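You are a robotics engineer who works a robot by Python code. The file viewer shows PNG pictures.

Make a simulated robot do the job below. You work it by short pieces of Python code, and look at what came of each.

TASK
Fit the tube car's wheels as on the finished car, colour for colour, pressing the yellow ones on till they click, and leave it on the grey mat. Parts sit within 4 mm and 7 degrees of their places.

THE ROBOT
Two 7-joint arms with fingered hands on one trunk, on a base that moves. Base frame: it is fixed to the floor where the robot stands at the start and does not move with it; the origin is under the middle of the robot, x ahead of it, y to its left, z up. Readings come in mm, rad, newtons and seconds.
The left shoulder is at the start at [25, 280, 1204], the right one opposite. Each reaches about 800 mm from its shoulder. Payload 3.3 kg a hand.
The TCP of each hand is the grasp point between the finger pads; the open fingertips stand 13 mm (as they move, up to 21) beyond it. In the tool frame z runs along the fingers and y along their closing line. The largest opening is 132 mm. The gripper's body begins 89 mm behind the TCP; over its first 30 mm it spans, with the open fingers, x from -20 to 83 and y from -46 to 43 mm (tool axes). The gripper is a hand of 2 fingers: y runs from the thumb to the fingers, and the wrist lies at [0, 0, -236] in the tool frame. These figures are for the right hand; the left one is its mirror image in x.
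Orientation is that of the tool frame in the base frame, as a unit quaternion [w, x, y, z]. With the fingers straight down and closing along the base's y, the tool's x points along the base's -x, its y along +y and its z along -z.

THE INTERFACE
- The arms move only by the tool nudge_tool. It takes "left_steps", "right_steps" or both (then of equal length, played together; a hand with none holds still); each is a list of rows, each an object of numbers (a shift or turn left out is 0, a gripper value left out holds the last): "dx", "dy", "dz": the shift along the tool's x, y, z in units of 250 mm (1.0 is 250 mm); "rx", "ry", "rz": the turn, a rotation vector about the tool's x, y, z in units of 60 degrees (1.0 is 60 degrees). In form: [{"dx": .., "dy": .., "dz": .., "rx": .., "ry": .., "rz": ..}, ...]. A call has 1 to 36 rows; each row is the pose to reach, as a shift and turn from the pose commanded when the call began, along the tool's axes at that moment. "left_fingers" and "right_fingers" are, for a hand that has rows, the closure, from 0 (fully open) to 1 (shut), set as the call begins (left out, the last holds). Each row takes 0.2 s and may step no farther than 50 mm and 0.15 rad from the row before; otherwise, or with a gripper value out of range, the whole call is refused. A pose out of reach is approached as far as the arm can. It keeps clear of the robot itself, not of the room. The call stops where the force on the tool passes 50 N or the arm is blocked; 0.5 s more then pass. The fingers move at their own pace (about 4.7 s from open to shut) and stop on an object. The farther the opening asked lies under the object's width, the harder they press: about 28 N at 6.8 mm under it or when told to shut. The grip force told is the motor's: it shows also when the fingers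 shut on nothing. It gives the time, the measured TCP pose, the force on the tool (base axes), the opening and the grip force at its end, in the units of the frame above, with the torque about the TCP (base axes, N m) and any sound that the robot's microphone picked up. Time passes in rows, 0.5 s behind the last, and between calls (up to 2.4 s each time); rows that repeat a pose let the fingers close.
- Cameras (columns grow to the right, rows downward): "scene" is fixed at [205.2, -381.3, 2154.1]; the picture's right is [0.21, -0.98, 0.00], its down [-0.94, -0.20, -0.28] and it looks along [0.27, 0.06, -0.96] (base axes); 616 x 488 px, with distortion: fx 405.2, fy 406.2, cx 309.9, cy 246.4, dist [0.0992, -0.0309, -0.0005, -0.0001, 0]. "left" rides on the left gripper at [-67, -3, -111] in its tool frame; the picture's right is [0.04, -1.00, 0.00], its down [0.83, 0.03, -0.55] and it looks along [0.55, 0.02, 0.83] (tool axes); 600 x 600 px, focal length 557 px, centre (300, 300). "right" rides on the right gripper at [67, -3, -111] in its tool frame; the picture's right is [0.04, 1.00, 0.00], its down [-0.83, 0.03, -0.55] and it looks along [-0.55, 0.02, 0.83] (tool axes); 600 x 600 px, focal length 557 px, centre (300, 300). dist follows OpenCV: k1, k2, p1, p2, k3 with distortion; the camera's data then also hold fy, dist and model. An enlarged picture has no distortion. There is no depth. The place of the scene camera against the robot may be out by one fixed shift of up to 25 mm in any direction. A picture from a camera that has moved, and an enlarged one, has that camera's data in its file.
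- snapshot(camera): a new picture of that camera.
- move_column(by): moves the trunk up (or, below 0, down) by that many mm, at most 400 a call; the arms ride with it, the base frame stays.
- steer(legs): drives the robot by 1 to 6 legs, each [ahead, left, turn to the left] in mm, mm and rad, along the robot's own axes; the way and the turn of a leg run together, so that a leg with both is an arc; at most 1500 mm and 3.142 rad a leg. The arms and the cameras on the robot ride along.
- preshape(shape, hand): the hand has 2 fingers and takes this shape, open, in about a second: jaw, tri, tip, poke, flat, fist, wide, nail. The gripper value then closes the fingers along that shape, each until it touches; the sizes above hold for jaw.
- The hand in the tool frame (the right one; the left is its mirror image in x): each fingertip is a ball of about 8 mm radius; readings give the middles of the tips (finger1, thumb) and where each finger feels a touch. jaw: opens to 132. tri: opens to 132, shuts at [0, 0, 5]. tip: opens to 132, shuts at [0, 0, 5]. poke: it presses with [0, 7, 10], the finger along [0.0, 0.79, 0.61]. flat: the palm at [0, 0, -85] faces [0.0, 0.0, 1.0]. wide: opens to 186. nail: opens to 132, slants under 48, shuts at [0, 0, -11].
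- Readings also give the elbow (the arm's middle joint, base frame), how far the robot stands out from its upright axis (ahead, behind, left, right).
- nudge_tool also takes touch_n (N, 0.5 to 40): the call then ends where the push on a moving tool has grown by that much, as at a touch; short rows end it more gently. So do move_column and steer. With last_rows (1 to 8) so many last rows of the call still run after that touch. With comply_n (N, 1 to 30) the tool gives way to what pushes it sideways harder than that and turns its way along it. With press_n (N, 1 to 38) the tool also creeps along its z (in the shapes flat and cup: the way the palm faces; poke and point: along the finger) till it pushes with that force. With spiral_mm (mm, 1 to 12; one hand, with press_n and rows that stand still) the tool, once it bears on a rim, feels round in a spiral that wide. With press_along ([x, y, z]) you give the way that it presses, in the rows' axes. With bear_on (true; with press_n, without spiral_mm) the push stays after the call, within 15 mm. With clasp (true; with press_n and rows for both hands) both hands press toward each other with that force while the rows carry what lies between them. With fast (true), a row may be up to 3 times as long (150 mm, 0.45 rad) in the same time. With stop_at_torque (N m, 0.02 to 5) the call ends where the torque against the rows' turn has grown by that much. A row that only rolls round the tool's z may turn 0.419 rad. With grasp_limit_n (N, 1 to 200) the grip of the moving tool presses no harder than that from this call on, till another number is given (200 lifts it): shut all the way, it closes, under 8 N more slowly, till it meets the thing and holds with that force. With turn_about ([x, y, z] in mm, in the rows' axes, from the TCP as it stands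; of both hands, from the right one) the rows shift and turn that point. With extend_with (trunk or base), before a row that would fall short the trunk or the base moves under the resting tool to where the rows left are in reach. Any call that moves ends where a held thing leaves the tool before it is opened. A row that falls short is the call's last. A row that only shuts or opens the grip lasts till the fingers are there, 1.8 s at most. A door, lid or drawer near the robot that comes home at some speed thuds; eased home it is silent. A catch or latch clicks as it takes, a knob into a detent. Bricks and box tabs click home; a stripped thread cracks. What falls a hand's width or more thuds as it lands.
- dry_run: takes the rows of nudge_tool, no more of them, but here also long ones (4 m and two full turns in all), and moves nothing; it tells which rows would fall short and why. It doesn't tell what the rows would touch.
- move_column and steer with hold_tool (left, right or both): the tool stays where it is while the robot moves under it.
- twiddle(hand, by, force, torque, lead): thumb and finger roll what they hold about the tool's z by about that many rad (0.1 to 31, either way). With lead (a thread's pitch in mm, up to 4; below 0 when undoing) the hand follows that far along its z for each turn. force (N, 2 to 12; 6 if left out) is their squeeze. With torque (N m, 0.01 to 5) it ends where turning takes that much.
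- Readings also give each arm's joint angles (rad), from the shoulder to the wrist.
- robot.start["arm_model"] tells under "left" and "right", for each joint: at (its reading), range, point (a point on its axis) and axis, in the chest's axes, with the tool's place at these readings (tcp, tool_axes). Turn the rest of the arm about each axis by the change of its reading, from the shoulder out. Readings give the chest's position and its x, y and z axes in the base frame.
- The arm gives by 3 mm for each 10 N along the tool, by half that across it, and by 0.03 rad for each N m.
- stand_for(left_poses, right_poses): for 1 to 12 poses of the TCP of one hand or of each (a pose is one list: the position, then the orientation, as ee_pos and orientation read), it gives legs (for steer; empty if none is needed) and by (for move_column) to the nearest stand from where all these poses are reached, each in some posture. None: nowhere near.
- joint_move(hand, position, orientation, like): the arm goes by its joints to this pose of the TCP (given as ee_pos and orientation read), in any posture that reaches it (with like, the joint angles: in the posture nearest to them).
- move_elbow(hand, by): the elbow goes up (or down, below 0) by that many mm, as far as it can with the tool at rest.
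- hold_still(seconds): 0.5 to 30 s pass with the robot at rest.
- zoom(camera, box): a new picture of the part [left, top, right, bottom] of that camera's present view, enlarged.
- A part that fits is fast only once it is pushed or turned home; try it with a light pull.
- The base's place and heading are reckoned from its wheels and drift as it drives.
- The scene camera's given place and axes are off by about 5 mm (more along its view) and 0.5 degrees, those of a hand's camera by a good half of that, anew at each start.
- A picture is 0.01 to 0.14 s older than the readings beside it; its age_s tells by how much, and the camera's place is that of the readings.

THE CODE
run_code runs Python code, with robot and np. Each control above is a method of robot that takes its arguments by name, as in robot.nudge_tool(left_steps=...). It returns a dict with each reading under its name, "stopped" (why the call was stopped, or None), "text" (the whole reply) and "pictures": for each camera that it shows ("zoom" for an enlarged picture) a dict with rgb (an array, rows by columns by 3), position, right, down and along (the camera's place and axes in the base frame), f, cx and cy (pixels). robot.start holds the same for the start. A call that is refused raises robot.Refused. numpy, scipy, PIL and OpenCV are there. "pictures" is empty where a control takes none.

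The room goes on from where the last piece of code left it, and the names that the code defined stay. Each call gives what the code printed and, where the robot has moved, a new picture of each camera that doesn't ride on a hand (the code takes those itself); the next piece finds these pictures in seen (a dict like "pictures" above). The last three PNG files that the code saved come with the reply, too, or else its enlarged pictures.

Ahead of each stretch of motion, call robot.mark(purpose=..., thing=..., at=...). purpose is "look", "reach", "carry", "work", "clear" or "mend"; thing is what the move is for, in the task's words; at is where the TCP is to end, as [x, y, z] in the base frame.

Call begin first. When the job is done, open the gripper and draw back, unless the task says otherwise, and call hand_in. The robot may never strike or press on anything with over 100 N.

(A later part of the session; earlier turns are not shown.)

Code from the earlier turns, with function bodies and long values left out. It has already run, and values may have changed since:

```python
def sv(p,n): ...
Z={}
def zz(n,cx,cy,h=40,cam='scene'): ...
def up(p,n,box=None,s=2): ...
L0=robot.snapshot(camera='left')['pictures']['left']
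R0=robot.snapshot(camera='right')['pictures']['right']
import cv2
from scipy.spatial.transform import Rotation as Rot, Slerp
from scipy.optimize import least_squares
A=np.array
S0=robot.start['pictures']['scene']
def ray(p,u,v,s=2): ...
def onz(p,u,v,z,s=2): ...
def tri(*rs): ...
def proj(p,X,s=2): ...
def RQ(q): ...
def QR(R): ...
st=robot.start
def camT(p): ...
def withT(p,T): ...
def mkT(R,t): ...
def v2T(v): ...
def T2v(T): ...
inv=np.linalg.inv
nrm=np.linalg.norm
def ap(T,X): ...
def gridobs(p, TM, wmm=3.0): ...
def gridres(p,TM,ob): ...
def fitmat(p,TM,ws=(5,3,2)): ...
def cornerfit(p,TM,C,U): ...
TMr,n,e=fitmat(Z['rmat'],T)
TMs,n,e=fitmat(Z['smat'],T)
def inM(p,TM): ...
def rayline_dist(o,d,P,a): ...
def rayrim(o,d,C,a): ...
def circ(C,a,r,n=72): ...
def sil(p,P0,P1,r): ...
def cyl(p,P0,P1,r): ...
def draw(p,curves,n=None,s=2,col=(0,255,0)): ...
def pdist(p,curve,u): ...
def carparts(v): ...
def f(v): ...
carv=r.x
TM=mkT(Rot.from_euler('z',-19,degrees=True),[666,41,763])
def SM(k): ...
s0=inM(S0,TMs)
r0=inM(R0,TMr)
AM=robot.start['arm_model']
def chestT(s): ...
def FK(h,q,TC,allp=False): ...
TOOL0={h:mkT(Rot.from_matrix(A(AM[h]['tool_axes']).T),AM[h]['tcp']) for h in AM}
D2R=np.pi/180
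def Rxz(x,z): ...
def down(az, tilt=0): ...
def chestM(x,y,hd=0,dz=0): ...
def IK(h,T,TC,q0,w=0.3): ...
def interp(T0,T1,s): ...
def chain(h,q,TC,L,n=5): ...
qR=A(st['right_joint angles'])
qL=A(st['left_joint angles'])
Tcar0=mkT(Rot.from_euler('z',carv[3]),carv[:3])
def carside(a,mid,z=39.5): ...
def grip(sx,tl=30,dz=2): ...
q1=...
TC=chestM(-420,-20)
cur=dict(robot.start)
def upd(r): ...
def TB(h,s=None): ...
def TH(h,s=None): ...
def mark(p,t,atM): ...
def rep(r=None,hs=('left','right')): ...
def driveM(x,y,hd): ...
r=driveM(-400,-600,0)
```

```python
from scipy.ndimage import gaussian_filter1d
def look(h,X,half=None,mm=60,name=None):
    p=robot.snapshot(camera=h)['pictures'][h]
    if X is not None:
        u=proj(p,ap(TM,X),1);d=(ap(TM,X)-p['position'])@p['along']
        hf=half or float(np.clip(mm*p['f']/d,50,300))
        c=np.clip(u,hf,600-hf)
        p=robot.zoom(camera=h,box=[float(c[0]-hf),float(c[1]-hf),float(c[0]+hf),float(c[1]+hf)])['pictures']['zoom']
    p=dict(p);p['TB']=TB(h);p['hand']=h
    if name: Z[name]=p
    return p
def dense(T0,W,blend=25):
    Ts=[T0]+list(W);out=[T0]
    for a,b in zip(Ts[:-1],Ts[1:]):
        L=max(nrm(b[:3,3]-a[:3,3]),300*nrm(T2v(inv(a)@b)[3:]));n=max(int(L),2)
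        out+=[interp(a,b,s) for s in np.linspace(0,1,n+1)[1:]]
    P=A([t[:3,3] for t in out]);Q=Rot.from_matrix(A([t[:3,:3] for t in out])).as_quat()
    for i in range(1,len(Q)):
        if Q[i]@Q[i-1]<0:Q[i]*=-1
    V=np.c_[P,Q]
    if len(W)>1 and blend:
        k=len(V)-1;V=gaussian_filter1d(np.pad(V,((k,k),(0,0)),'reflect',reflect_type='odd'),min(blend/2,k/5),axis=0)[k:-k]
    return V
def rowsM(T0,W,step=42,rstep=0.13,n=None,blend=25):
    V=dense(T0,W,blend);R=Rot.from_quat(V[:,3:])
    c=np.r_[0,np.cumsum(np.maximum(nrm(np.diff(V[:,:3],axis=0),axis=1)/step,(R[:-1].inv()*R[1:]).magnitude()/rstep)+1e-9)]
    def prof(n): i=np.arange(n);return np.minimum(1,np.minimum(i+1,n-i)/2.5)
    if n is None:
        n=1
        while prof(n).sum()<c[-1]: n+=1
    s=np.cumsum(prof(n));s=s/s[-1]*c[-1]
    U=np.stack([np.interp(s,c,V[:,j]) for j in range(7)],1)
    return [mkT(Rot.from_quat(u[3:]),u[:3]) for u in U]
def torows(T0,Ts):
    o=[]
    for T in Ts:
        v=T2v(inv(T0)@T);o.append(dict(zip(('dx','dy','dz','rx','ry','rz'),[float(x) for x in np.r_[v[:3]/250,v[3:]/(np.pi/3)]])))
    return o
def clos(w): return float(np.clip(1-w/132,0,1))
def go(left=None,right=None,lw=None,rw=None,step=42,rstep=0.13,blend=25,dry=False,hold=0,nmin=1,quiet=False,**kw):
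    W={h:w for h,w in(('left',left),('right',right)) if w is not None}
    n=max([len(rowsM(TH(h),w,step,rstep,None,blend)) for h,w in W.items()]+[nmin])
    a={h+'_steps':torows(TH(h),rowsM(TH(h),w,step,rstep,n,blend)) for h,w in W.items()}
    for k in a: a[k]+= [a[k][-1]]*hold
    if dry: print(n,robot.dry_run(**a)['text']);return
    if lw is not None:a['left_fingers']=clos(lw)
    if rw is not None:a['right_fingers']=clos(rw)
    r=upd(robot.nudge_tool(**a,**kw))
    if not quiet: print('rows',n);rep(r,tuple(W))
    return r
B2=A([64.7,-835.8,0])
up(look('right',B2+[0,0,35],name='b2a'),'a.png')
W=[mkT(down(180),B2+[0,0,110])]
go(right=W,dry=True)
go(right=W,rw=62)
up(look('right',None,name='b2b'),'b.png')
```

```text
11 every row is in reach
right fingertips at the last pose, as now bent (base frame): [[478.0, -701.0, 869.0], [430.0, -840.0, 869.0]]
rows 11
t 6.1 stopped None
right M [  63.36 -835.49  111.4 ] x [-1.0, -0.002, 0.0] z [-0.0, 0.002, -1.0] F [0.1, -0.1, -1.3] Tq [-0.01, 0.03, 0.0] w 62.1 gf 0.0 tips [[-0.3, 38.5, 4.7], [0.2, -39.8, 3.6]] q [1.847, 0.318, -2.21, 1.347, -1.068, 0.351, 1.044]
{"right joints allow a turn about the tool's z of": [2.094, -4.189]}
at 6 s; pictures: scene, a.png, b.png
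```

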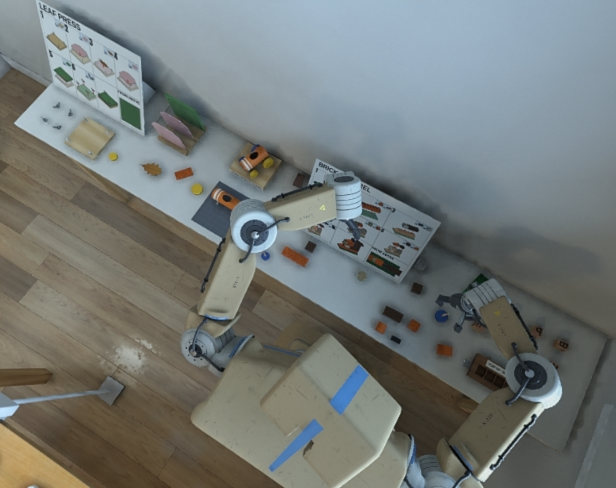

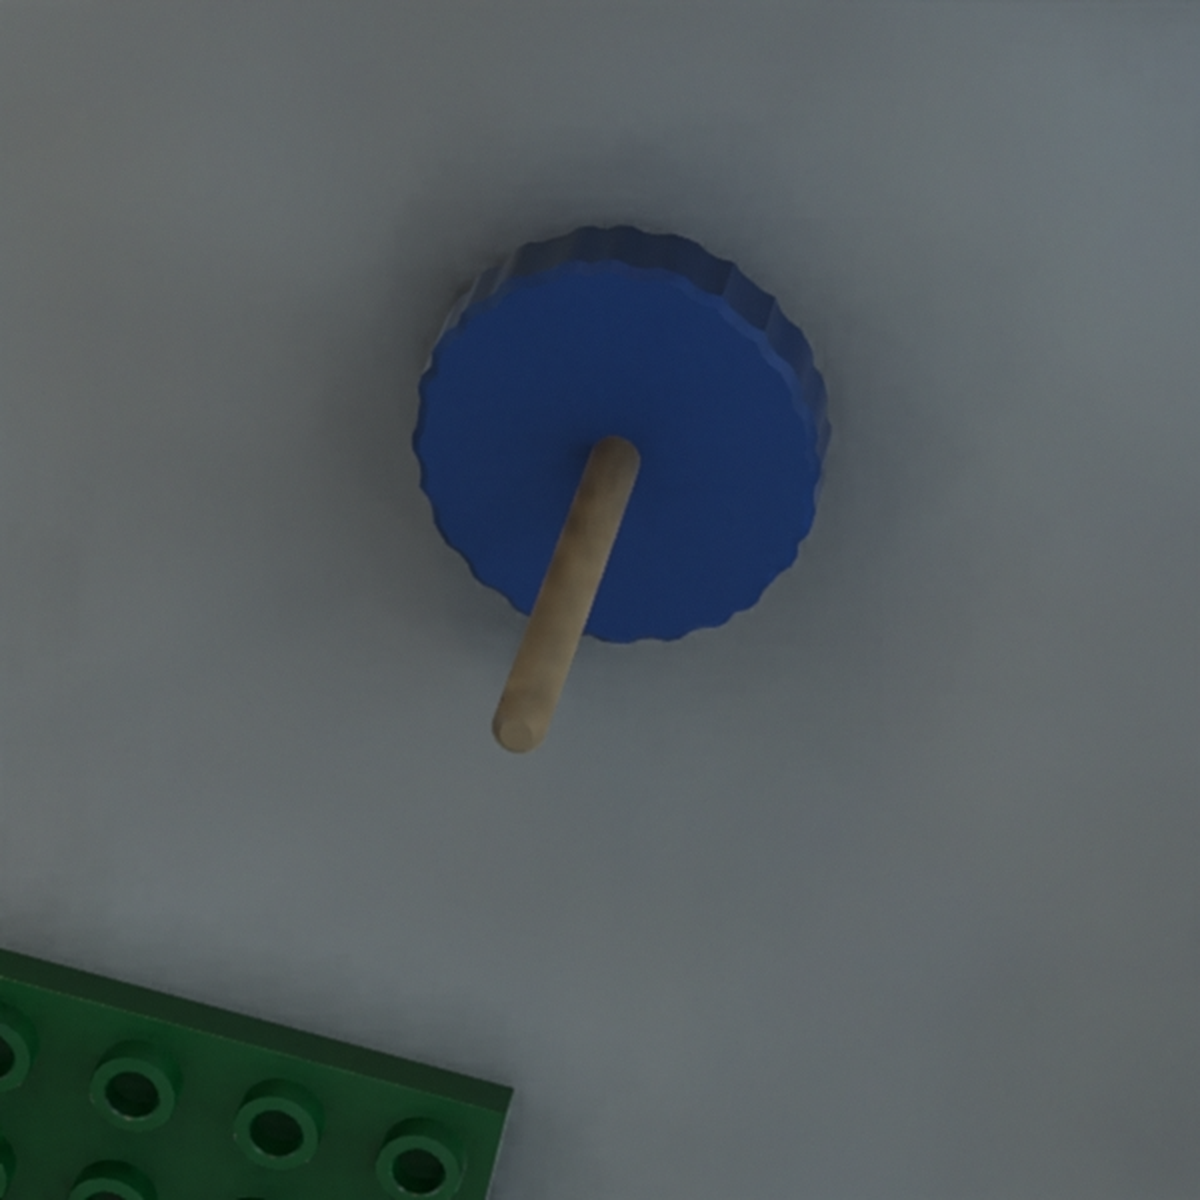

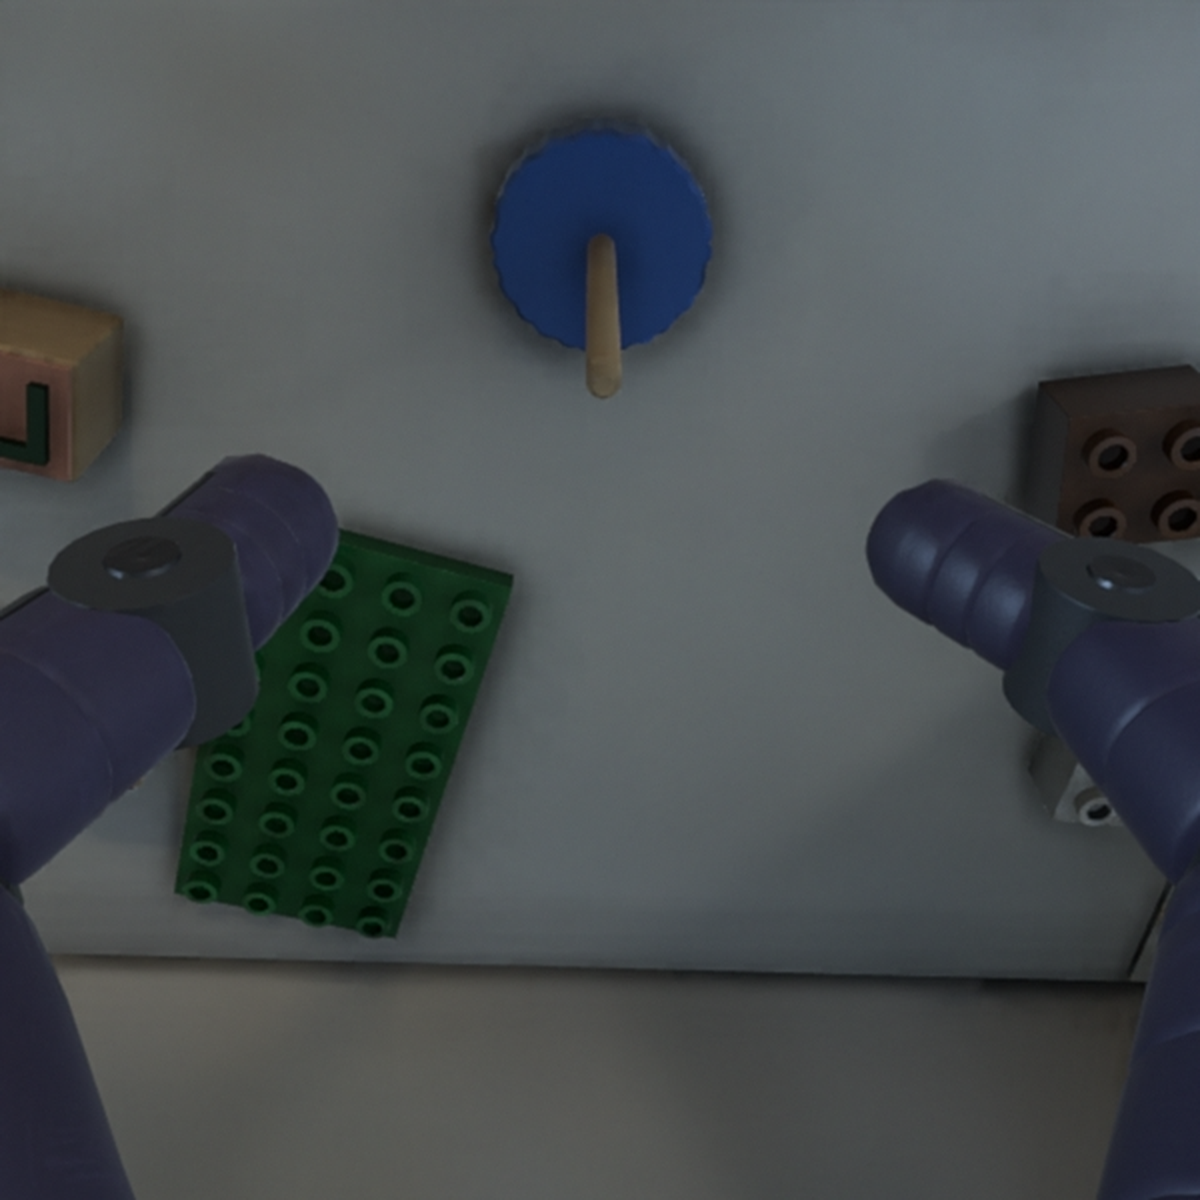

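```python
def M(k): return inM(Z[k] if isinstance(k,str) else k,TM)
a=M('b2a');b=M('b2b')
print(tri(ray(a,516,734),ray(b,604,384)),tri(ray(a,617,456),ray(b,601,247)),tri(ray(a,514,1088),ray(b,513,575)),tri(ray(a,418,1171),ray(b,470,616)))
for z in(5,8.5,12):print(z,onz(a,617,456,z),onz(b,601,247,z),nrm(onz(b,491,240,z)-onz(b,713,246,z)),nrm(onz(a,413,440,z)-onz(a,822,470,z)))
for z in (4,8,12):print('studs',z,nrm(onz(b,470,616,z)-onz(b,372,928,z))/7,nrm(onz(a,418,1171,z)-onz(a,132,1094,z))/2)
T=TH('right');tips=ap(T,cur['right_fingertips'])
draw(b,[circ(t,t-b['position'],8) for t in tips],'a.png')
print(inv(T)@camT(b))
```

```text
(array([  51.83, -834.67,   91.86]), [0.8, 0.8]) (array([  52.97, -834.91,   25.75]), [0.2, 0.2]) (array([ 134.76, -852.43,    7.29]), [1.4, 1.4]) (array([ 142.83, -862.35,   12.67]), [1.6, 1.6])
5 [  61.77 -838.17    5.  ] [  58.68 -834.75    5.  ] 43.07053928441549 42.49357408844688
8.5 [  60.32 -837.6     8.5 ] [  57.68 -834.8     8.5 ] 42.38030628306263 42.21432604242818
12 [  58.87 -837.03   12.  ] [  56.69 -834.85   12.  ] 41.690073281709886 41.9350779964095
studs 4 16.610324821580253 16.264678012610943
studs 8 16.307493010794836 16.142753889577893
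studs 12 16.00466120000942 16.02082976654479
[[   0.04   -0.83   -0.55   66.81]
 [   1.      0.03    0.02   -1.99]
 [   0.     -0.55    0.83 -111.98]
 [   0.      0.      0.      1.  ]]
at 6 s; pictures: a.png
```

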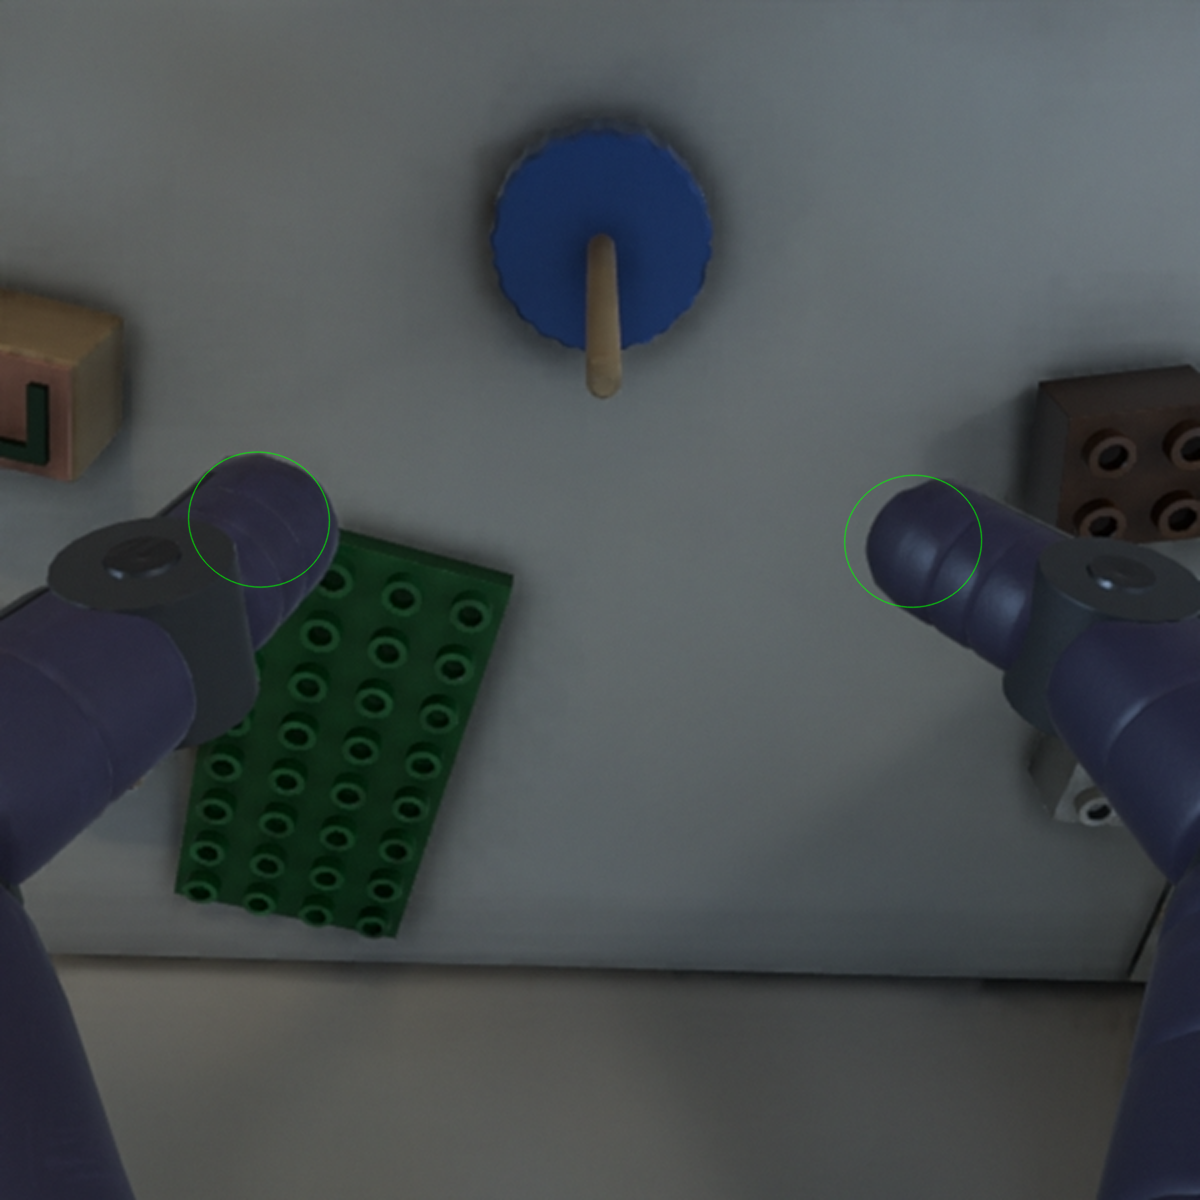

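```python
B2=A([57.3,-835.7,0])
mark('reach','big blue wheel',B2+[0,0,11])
go(right=[mkT(down(180),B2+[0,0,60]),mkT(down(180),B2+[0,0,20])],rw=54,step=30)
p=look('right',None,name='b2c');b=M('b2c');T=TH('right');tips=ap(T,cur['right_fingertips'])
c=A([57.7,-834.8,0])
draw(b,[circ(t,t-b['position'],8) for t in tips]+cyl(b,c+[0,0,-2],c+[0,0,8.5],21)+cyl(b,c+[0,0,8.5],c+[0,0,73],2.5),'a.png')
print(inv(T)@camT(b))
```

```text
rows 5
t 7.5 stopped None
right M [  59.01 -837.3    19.4 ] x [-1.0, -0.002, 0.002] z [-0.002, 0.002, -1.0] F [-0.2, -0.1, -0.4] Tq [-0.05, -0.02, 0.01] w 52.9 gf 0.0 tips [[-0.8, 34.1, 5.3], [0.4, -35.1, 4.3]] q [1.604, 0.29, -2.196, 1.201, -0.984, 0.22, 0.976]
{"right joints allow a turn about the tool's z of": [2.443, -4.189]}
[[   0.04   -0.83   -0.55   67.85]
 [   1.      0.03    0.02   -2.1 ]
 [   0.     -0.55    0.83 -110.65]
 [   0.      0.      0.      1.  ]]
at 8 s; pictures: scene, a.png
```

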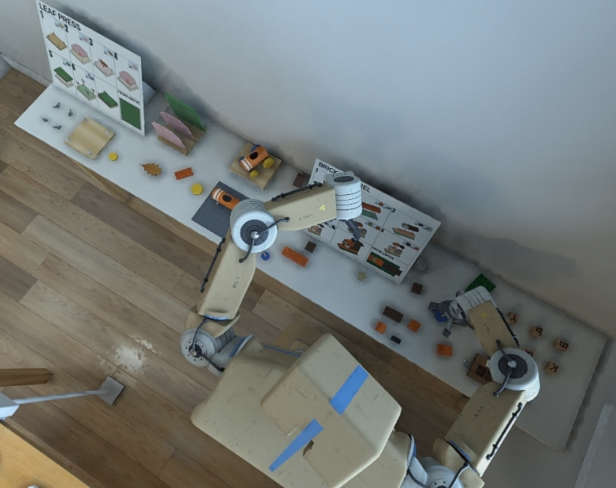

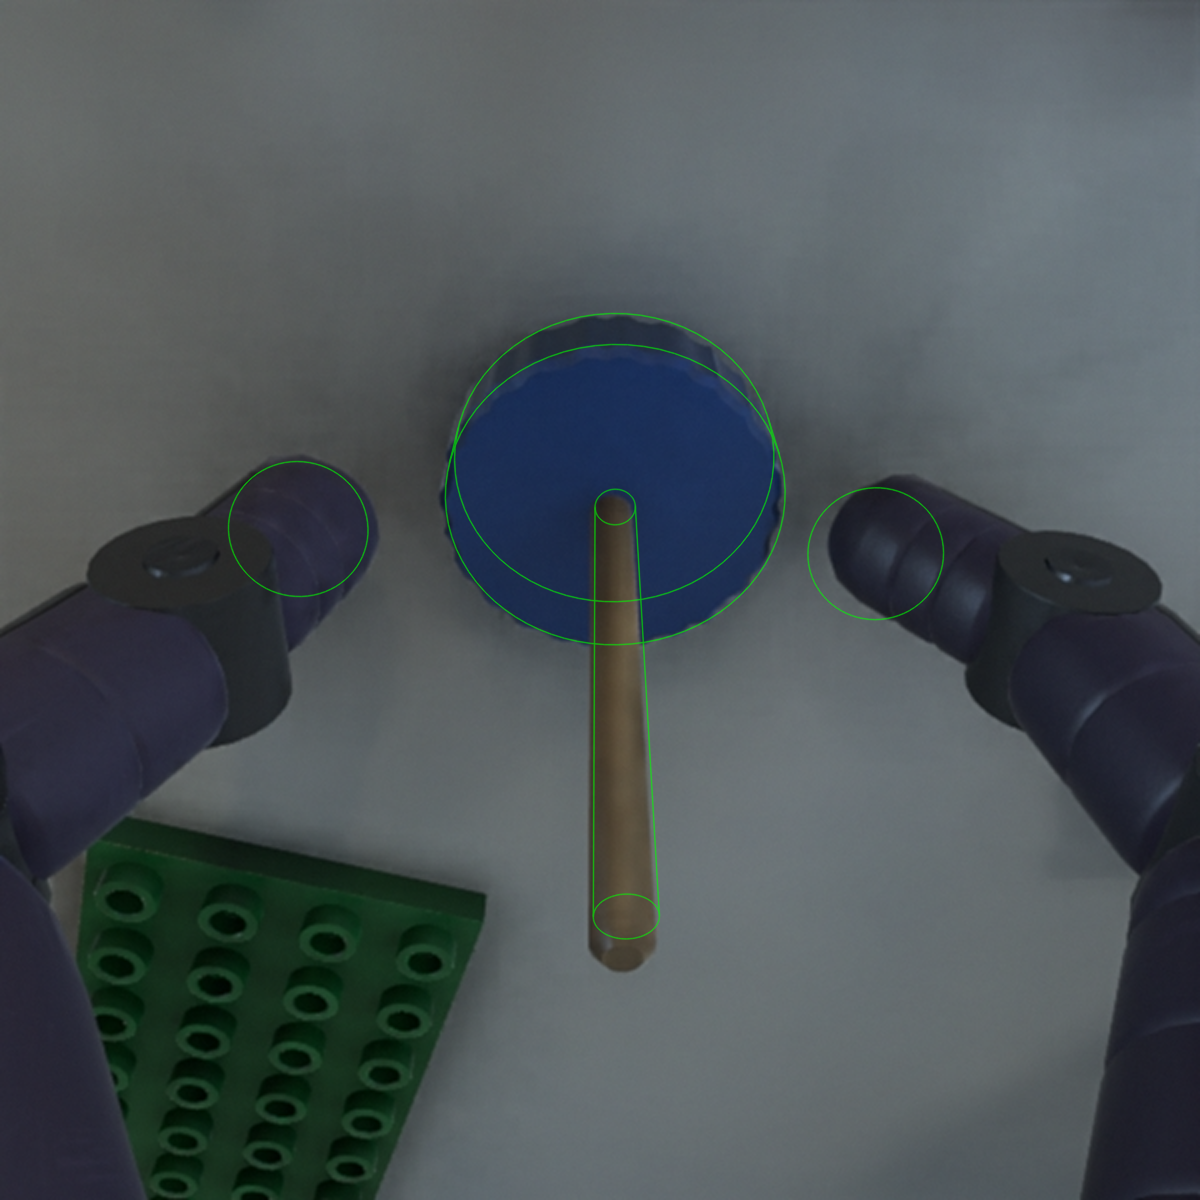

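```python
HE={'right':[inv(TB('right',st))@camT(R0)]+[inv(Z[k]['TB'])@camT(Z[k]) for k in('b2a','b2b','b2c')],'left':[inv(TB('left',st))@camT(L0)]}
def meanT(L): return mkT(Rot.from_matrix(A([t[:3,:3] for t in L])).mean(),np.mean([t[:3,3] for t in L],0))
TCT={'right':mkT(meanT(HE['right'])[:3,:3],[67.1,-2.7,-111.3]),'left':mkT(meanT(HE['left'])[:3,:3],[-67.1,-2.7,-111.3])}
print([t[:3,3] for t in HE['right']])
snap={}
def fresh():
    for h in('left','right'):
        snap[h]=robot.snapshot(camera=h)['pictures'][h];HE[h].append(inv(TB(h))@camT(snap[h]))
def upd(r):
    for k,v in r.items(): cur[k]=v
    fresh();return r
def TH(h,s=None): return inv(TM)@camT(snap[h])@inv(TCT[h])
fresh();print(TH('right'))
def sh(T,d): T=T.copy();T[:3,3]+=A(d,float);return T
def rows(h,ds):
    T=TH(h);return torows(T,[sh(T,d) for d in ds])
def nud(h,ds,w=None,**kw):
    a={h+'_steps':rows(h,ds)}
    if w is not None:a[h+'_fingers']=clos(w)
    r=upd(robot.nudge_tool(**a,**kw));rep(r,(h,));return r
d=A([57.7,-835.6,0])-TH('right')[:3,3];print(d)
r=nud('right',[[d[0],d[1],-z] for z in (3,5,7,8,9,10,11,12)],touch_n=2.5)
```

```text
[array([  67.33,   -2.8 , -112.47]), array([  65.56,   -3.47, -112.09]), array([  66.81,   -1.99, -111.98]), array([  67.85,   -2.1 , -110.65])]
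[[  -1.     -0.     -0.     58.23]
 [  -0.      1.      0.   -836.69]
 [   0.      0.     -1.     18.73]
 [   0.      0.      0.      1.  ]]
[ -0.53   1.09 -18.73]
t 9.4 stopped stopped in row 7 (right hand): the force on the tool changed by as much as was asked; the commanded pose now lies on the row's line, as far along as the tool got
right M [  58.23 -834.21   12.47] x [-1.0, -0.001, 0.0] z [-0.0, 0.002, -1.0] F [-0.4, -0.2, -1.0] Tq [-0.02, -0.03, -0.01] w 53.4 gf 0.1 tips [[0.4, 35.4, 5.5], [0.4, -35.1, 4.3]] q [1.585, 0.281, -2.196, 1.185, -0.974, 0.213, 0.974]
{"right joints allow a turn about the tool's z of": [2.443, -4.189], 'stopped in row 7 (right hand)': "the force on the tool changed by as much as was asked; the commanded pose now lies on the row's line, as far along as the tool got"}
at 9 s; pictures: scene
```

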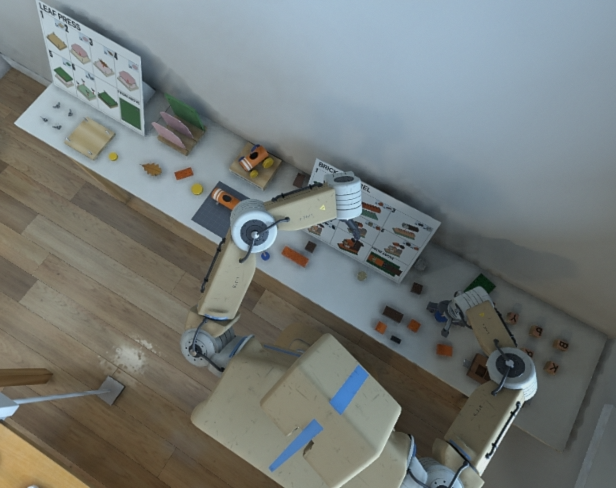

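```python
print(r['text'])
p=look('right',None,name='b2d');b=M('b2d');T=TH('right');tips=ap(T,cur['right_fingertips'])
draw(b,[circ(t,t-b['position'],8) for t in tips]+cyl(b,c+[0,0,-2],c+[0,0,8.5],21)+cyl(b,c+[0,0,8.5],c+[0,0,73],2.5),'a.png')
print(HE['right'][-1][:3,3],[t[:3,3] for t in HE['left']])
```

```text
time: 9.4
left_ee_pos: [587.1, -359.3, 1073.1]
left_orientation: [0.0, 0.166, 0.986, 0.001]
left_contact_force: [-0.1, 0.5, -0.5]
left_wrist_torque: [0.02, -0.02, 0.01]
left_grip_width: 131.7
left_grip_force: 0.1
left_shape: jaw
left_fingertips: [[-0.1, 73.8, 4.8], [0.2, -74.2, 4.6]]
left_joint angles: [2.217, 0.131, -2.093, 1.161, -1.461, 0.728, -2.239]
left_elbow: [440.1, -199.6, 1361.4]
right_ee_pos: [448.8, -766.8, 775.0]
right_orientation: [0.0, 0.164, 0.987, 0.001]
right_contact_force: [-0.4, -0.2, -1.0]
right_wrist_torque: [-0.02, -0.03, -0.01]
right_grip_width: 53.4
right_grip_force: 0.1
right_shape: jaw
right_fingertips: [[0.4, 35.4, 5.5], [0.4, -35.1, 4.3]]
right_joint angles: [1.585, 0.281, -2.196, 1.185, -0.974, 0.213, 0.974]
right_elbow: [271.4, -811.8, 1184.6]
right joints allow a turn about the tool's z of: [2.443, -4.189]
trunk travel left (down, up): [-486.0, 275.0]
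robot x, y, heading: [86.0, -390.6, -0.328]
stands out: [554.0, 288.0, 369.0, 416.0]
chest position: [98.5, -393.8, 1204.9]
chest axes: [[0.9457, -0.3239, -0.0276], [0.324, 0.946, 0.0003], [0.026, -0.0092, 0.9996]]
stopped in row 7 (right hand): the force on the tool changed by as much as was asked; the commanded pose now lies on the row's line, as far along as the tool got
[  66.49   -2.31 -111.78] [array([ -67.48,   -2.48, -110.84]), array([ -68.09,   -3.05, -111.93]), array([ -68.22,   -3.11, -111.83])]
at 9 s; pictures: a.png
```

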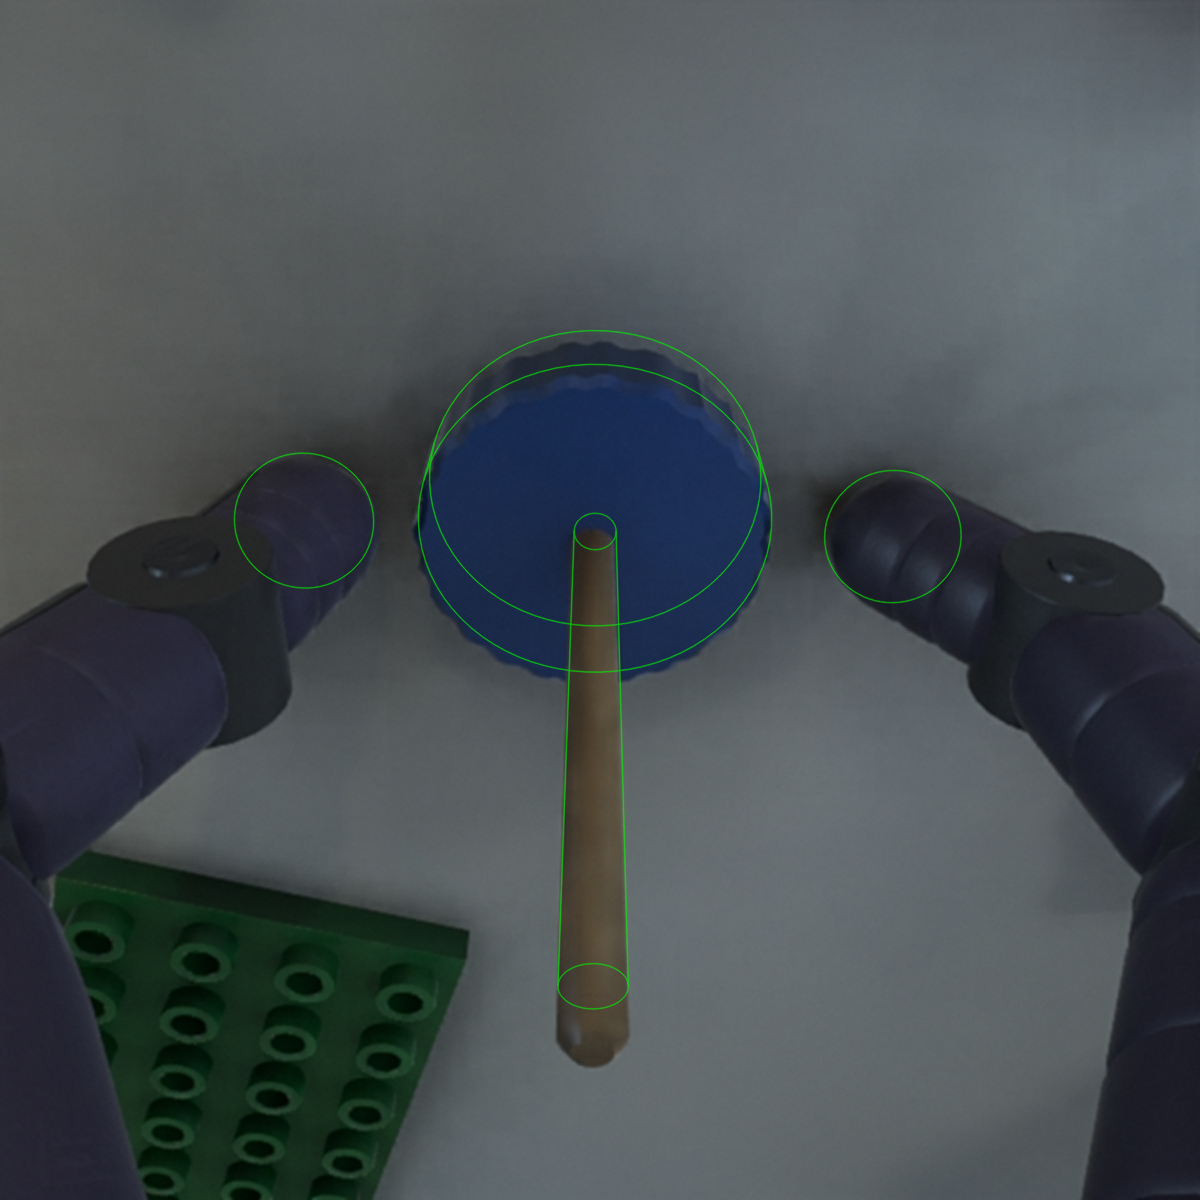

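```python
r=nud('right',[[0,0,0]],w=0,grasp_limit_n=10)
print([l for l in r['text'].split('\n') if 'touch' in l or 'sound' in l])
p=look('right',None,name='b2e');up(p,'a.png')
def slook(X,h=24,name=None):
    d=ap(TMs,X)-S0['position'];x=d@S0['right']/(d@S0['along']);y=d@S0['down']/(d@S0['along']);r2=x*x+y*y;k=1+0.0992*r2-0.0309*r2*r2
    return zz(name or 's',float(S0['cx']+S0['f']*x*k),float(S0['cy']+S0['fy']*y*k),h)
up(slook(B2+[0,0,60],24),'b.png')
```

```text
t 10.8 stopped None
right M [  58.14 -835.45   11.38] x [-1.0, -0.001, 0.002] z [-0.002, 0.001, -1.0] F [-0.5, 0.7, -0.3] Tq [0.0, -0.01, 0.0] w 38.5 gf 4.5 tips [[0.7, 27.2, 4.6], [0.2, -25.6, 4.7]] q [1.585, 0.284, -2.196, 1.187, -0.974, 0.211, 0.972]
{'left_mean force': [0.04, 0.01, 0.05], 'right_mean force': [0.04, 0.33, 0.89], 'right_touch': [[-0.1, 21.7, 4.4], [-1.7, -20.0, 3.8]], "right joints allow a turn about the tool's z of": [2.443, -4.189]}
['right_touch: [[-0.1, 21.7, 4.4], [-1.7, -20.0, 3.8]]']
at 11 s; pictures: scene, a.png, b.png
```

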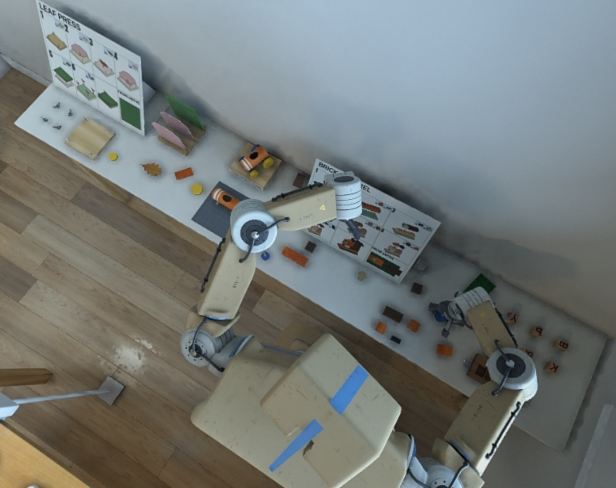

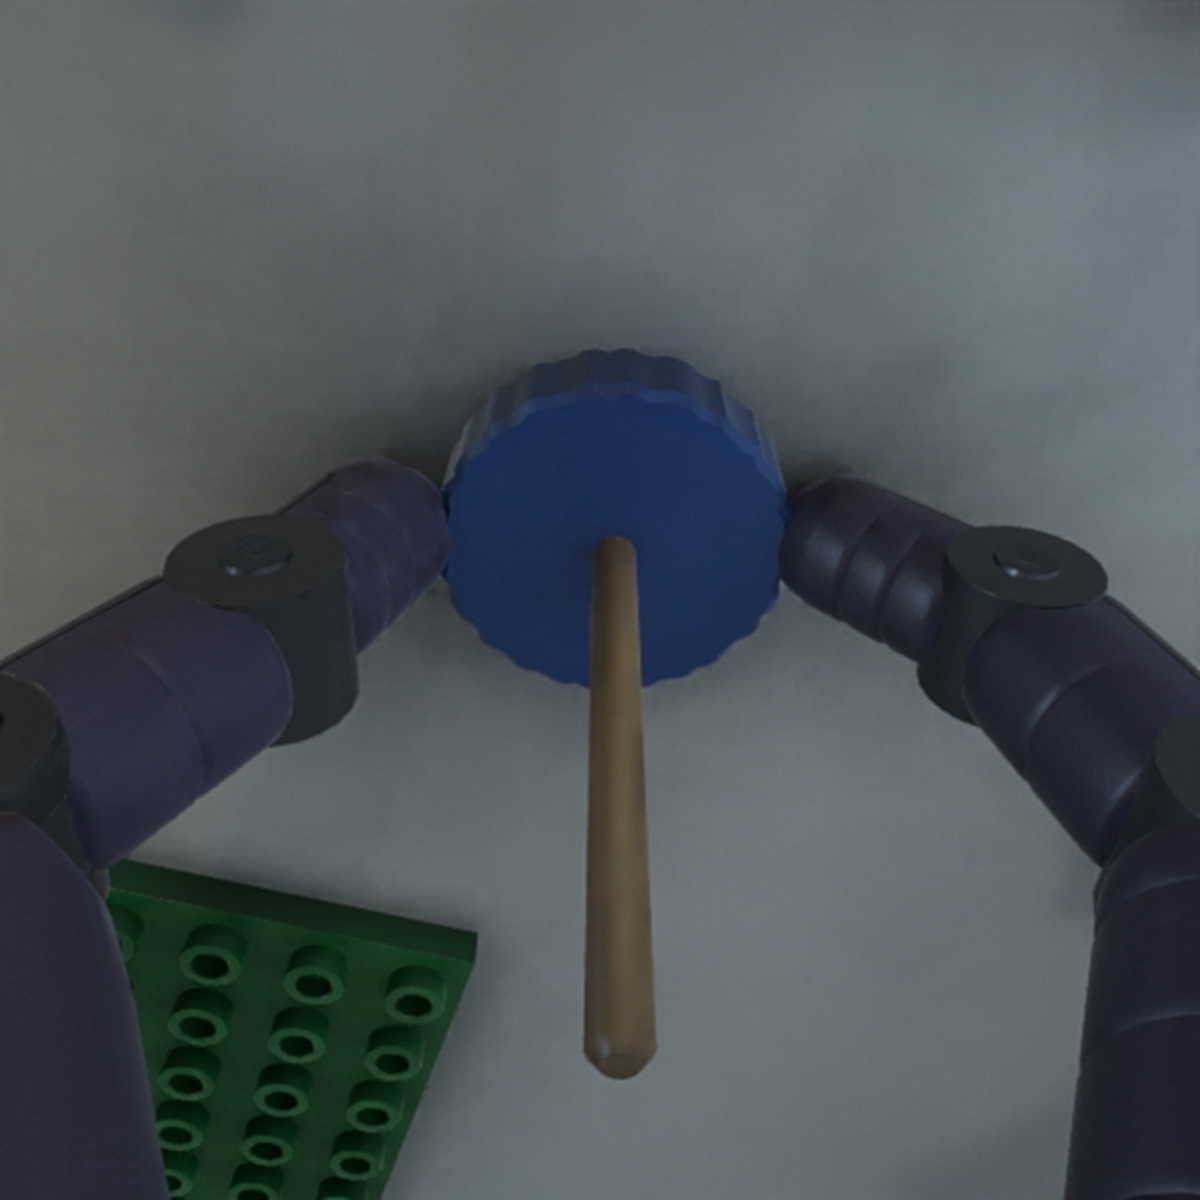

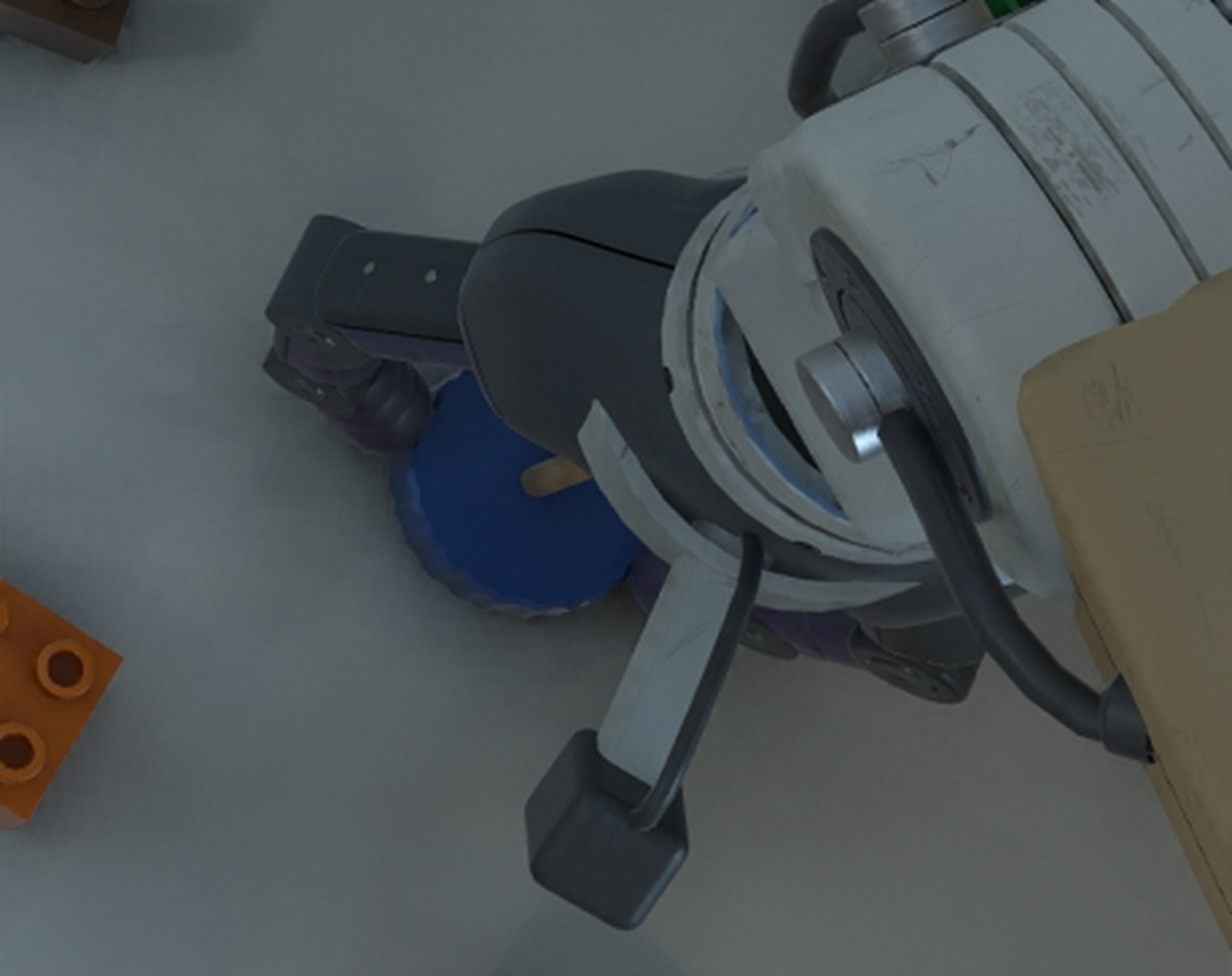

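```python
def inTool(p,h): return withT(p,TCT[h])
pt=inTool(Z['b2e'],'right')
for u in((1027,565),(256,558),(1262,770),(-42,722)):
    o,d=ray(pt,*u);print(o+d*(10.5-o[0])/d[0])
REAR=A([-66.,-33,0]);aa=30;hd=A([np.cos(aa*D2R),-np.sin(aa*D2R),0]);FRONT=REAR+66*hd
mark('carry','big blue wheel',REAR+[0,0,14])
go(right=[mkT(down(180),B2+[0,0,60]),mkT(down(180),[-20,-760,125])],step=36)
up(look('right',None,name='b2f'),'a.png')
```

```text
[ 10.5   42.15 -16.87]
[ 10.5  -33.23 -20.59]
[ 10.5   51.   -46.51]
[ 10.5  -49.38 -45.67]
rows 7
t 12.8 stopped None
right M [ -20.47 -758.47  124.53] x [-1.0, 0.007, -0.004] z [0.004, -0.007, -1.0] F [0.3, -0.4, 0.0] Tq [-0.02, -0.01, 0.0] w 38.5 gf 5.2 tips [[0.7, 27.2, 4.6], [0.3, -27.4, 3.8]] q [1.827, 0.298, -1.963, 1.761, -1.218, 0.15, 1.454]
{'right_touch': [[-1.1, 22.1, 4.6], [-0.4, -19.9, 4.7]], "right joints allow a turn about the tool's z of": [1.571, -4.538]}
at 13 s; pictures: scene, a.png
```

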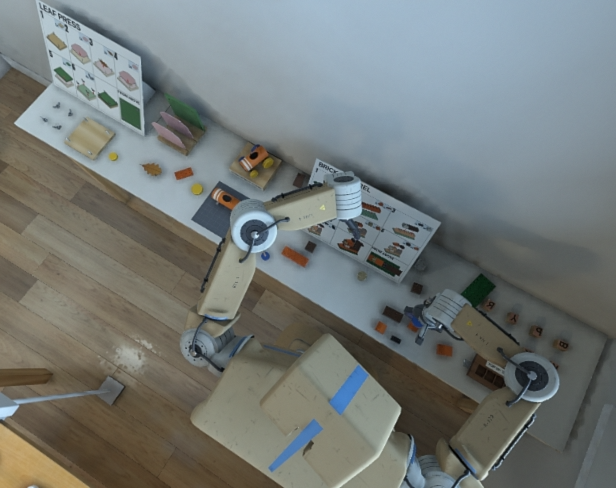

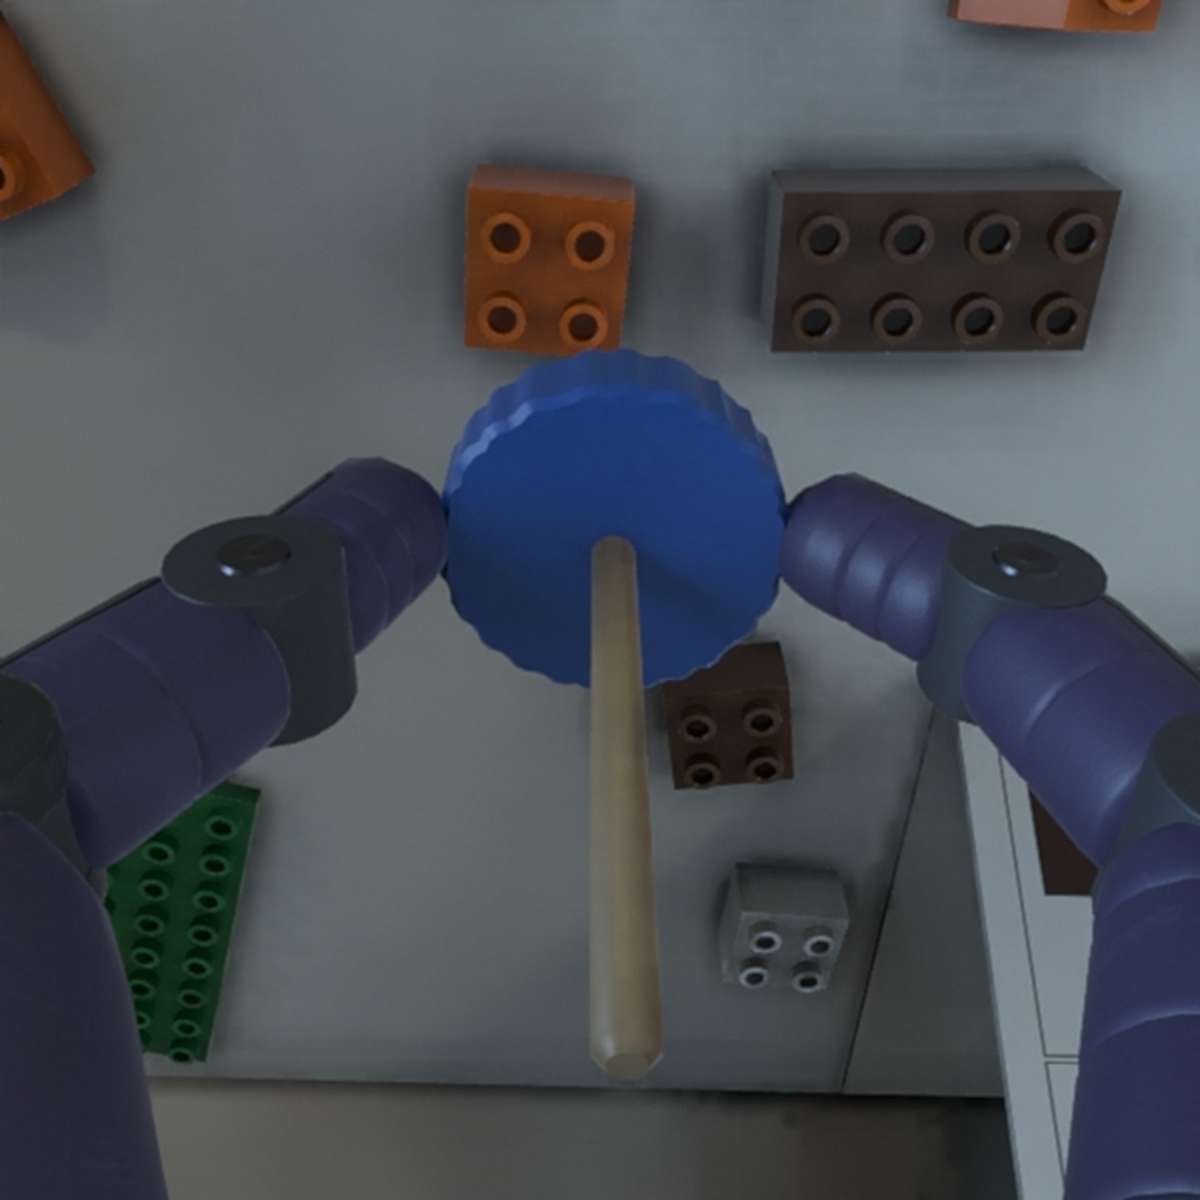

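```python
r=driveM(-400,-50,0);rep(r);print(ap(inv(TM),cur['robot x, y, heading'][:2]+[0]))
up(look('right',None,name='w1r'),'a.png');up(look('left',None,name='w1l'),'b.png')
```

```text
t 16.0 stopped None
left M [ 68.01 131.78 310.5 ] x [-1.0, 0.011, 0.004] z [-0.004, 0.004, -1.0] F [0.1, -0.2, 1.2] Tq [0.0, 0.03, 0.0] w 131.7 gf 0.2 tips [[-0.1, 73.8, 4.8], [0.2, -74.2, 4.6]] q [2.217, 0.131, -2.093, 1.161, -1.461, 0.726, -2.239]
right M [ -13.63 -223.05  124.75] x [-1.0, 0.021, -0.002] z [0.002, -0.007, -1.0] F [-0.3, 0.2, -0.6] Tq [0.0, -0.04, -0.01] w 38.5 gf 4.5 tips [[0.7, 27.2, 4.6], [0.3, -27.4, 3.8]] q [1.827, 0.298, -1.963, 1.759, -1.218, 0.152, 1.452]
{'right_touch': [[-1.6, 22.4, 4.8], [-0.5, -20.0, 4.0]]}
[-398.42  -49.41 -763.  ]
at 16 s; pictures: scene, a.png, b.png
```

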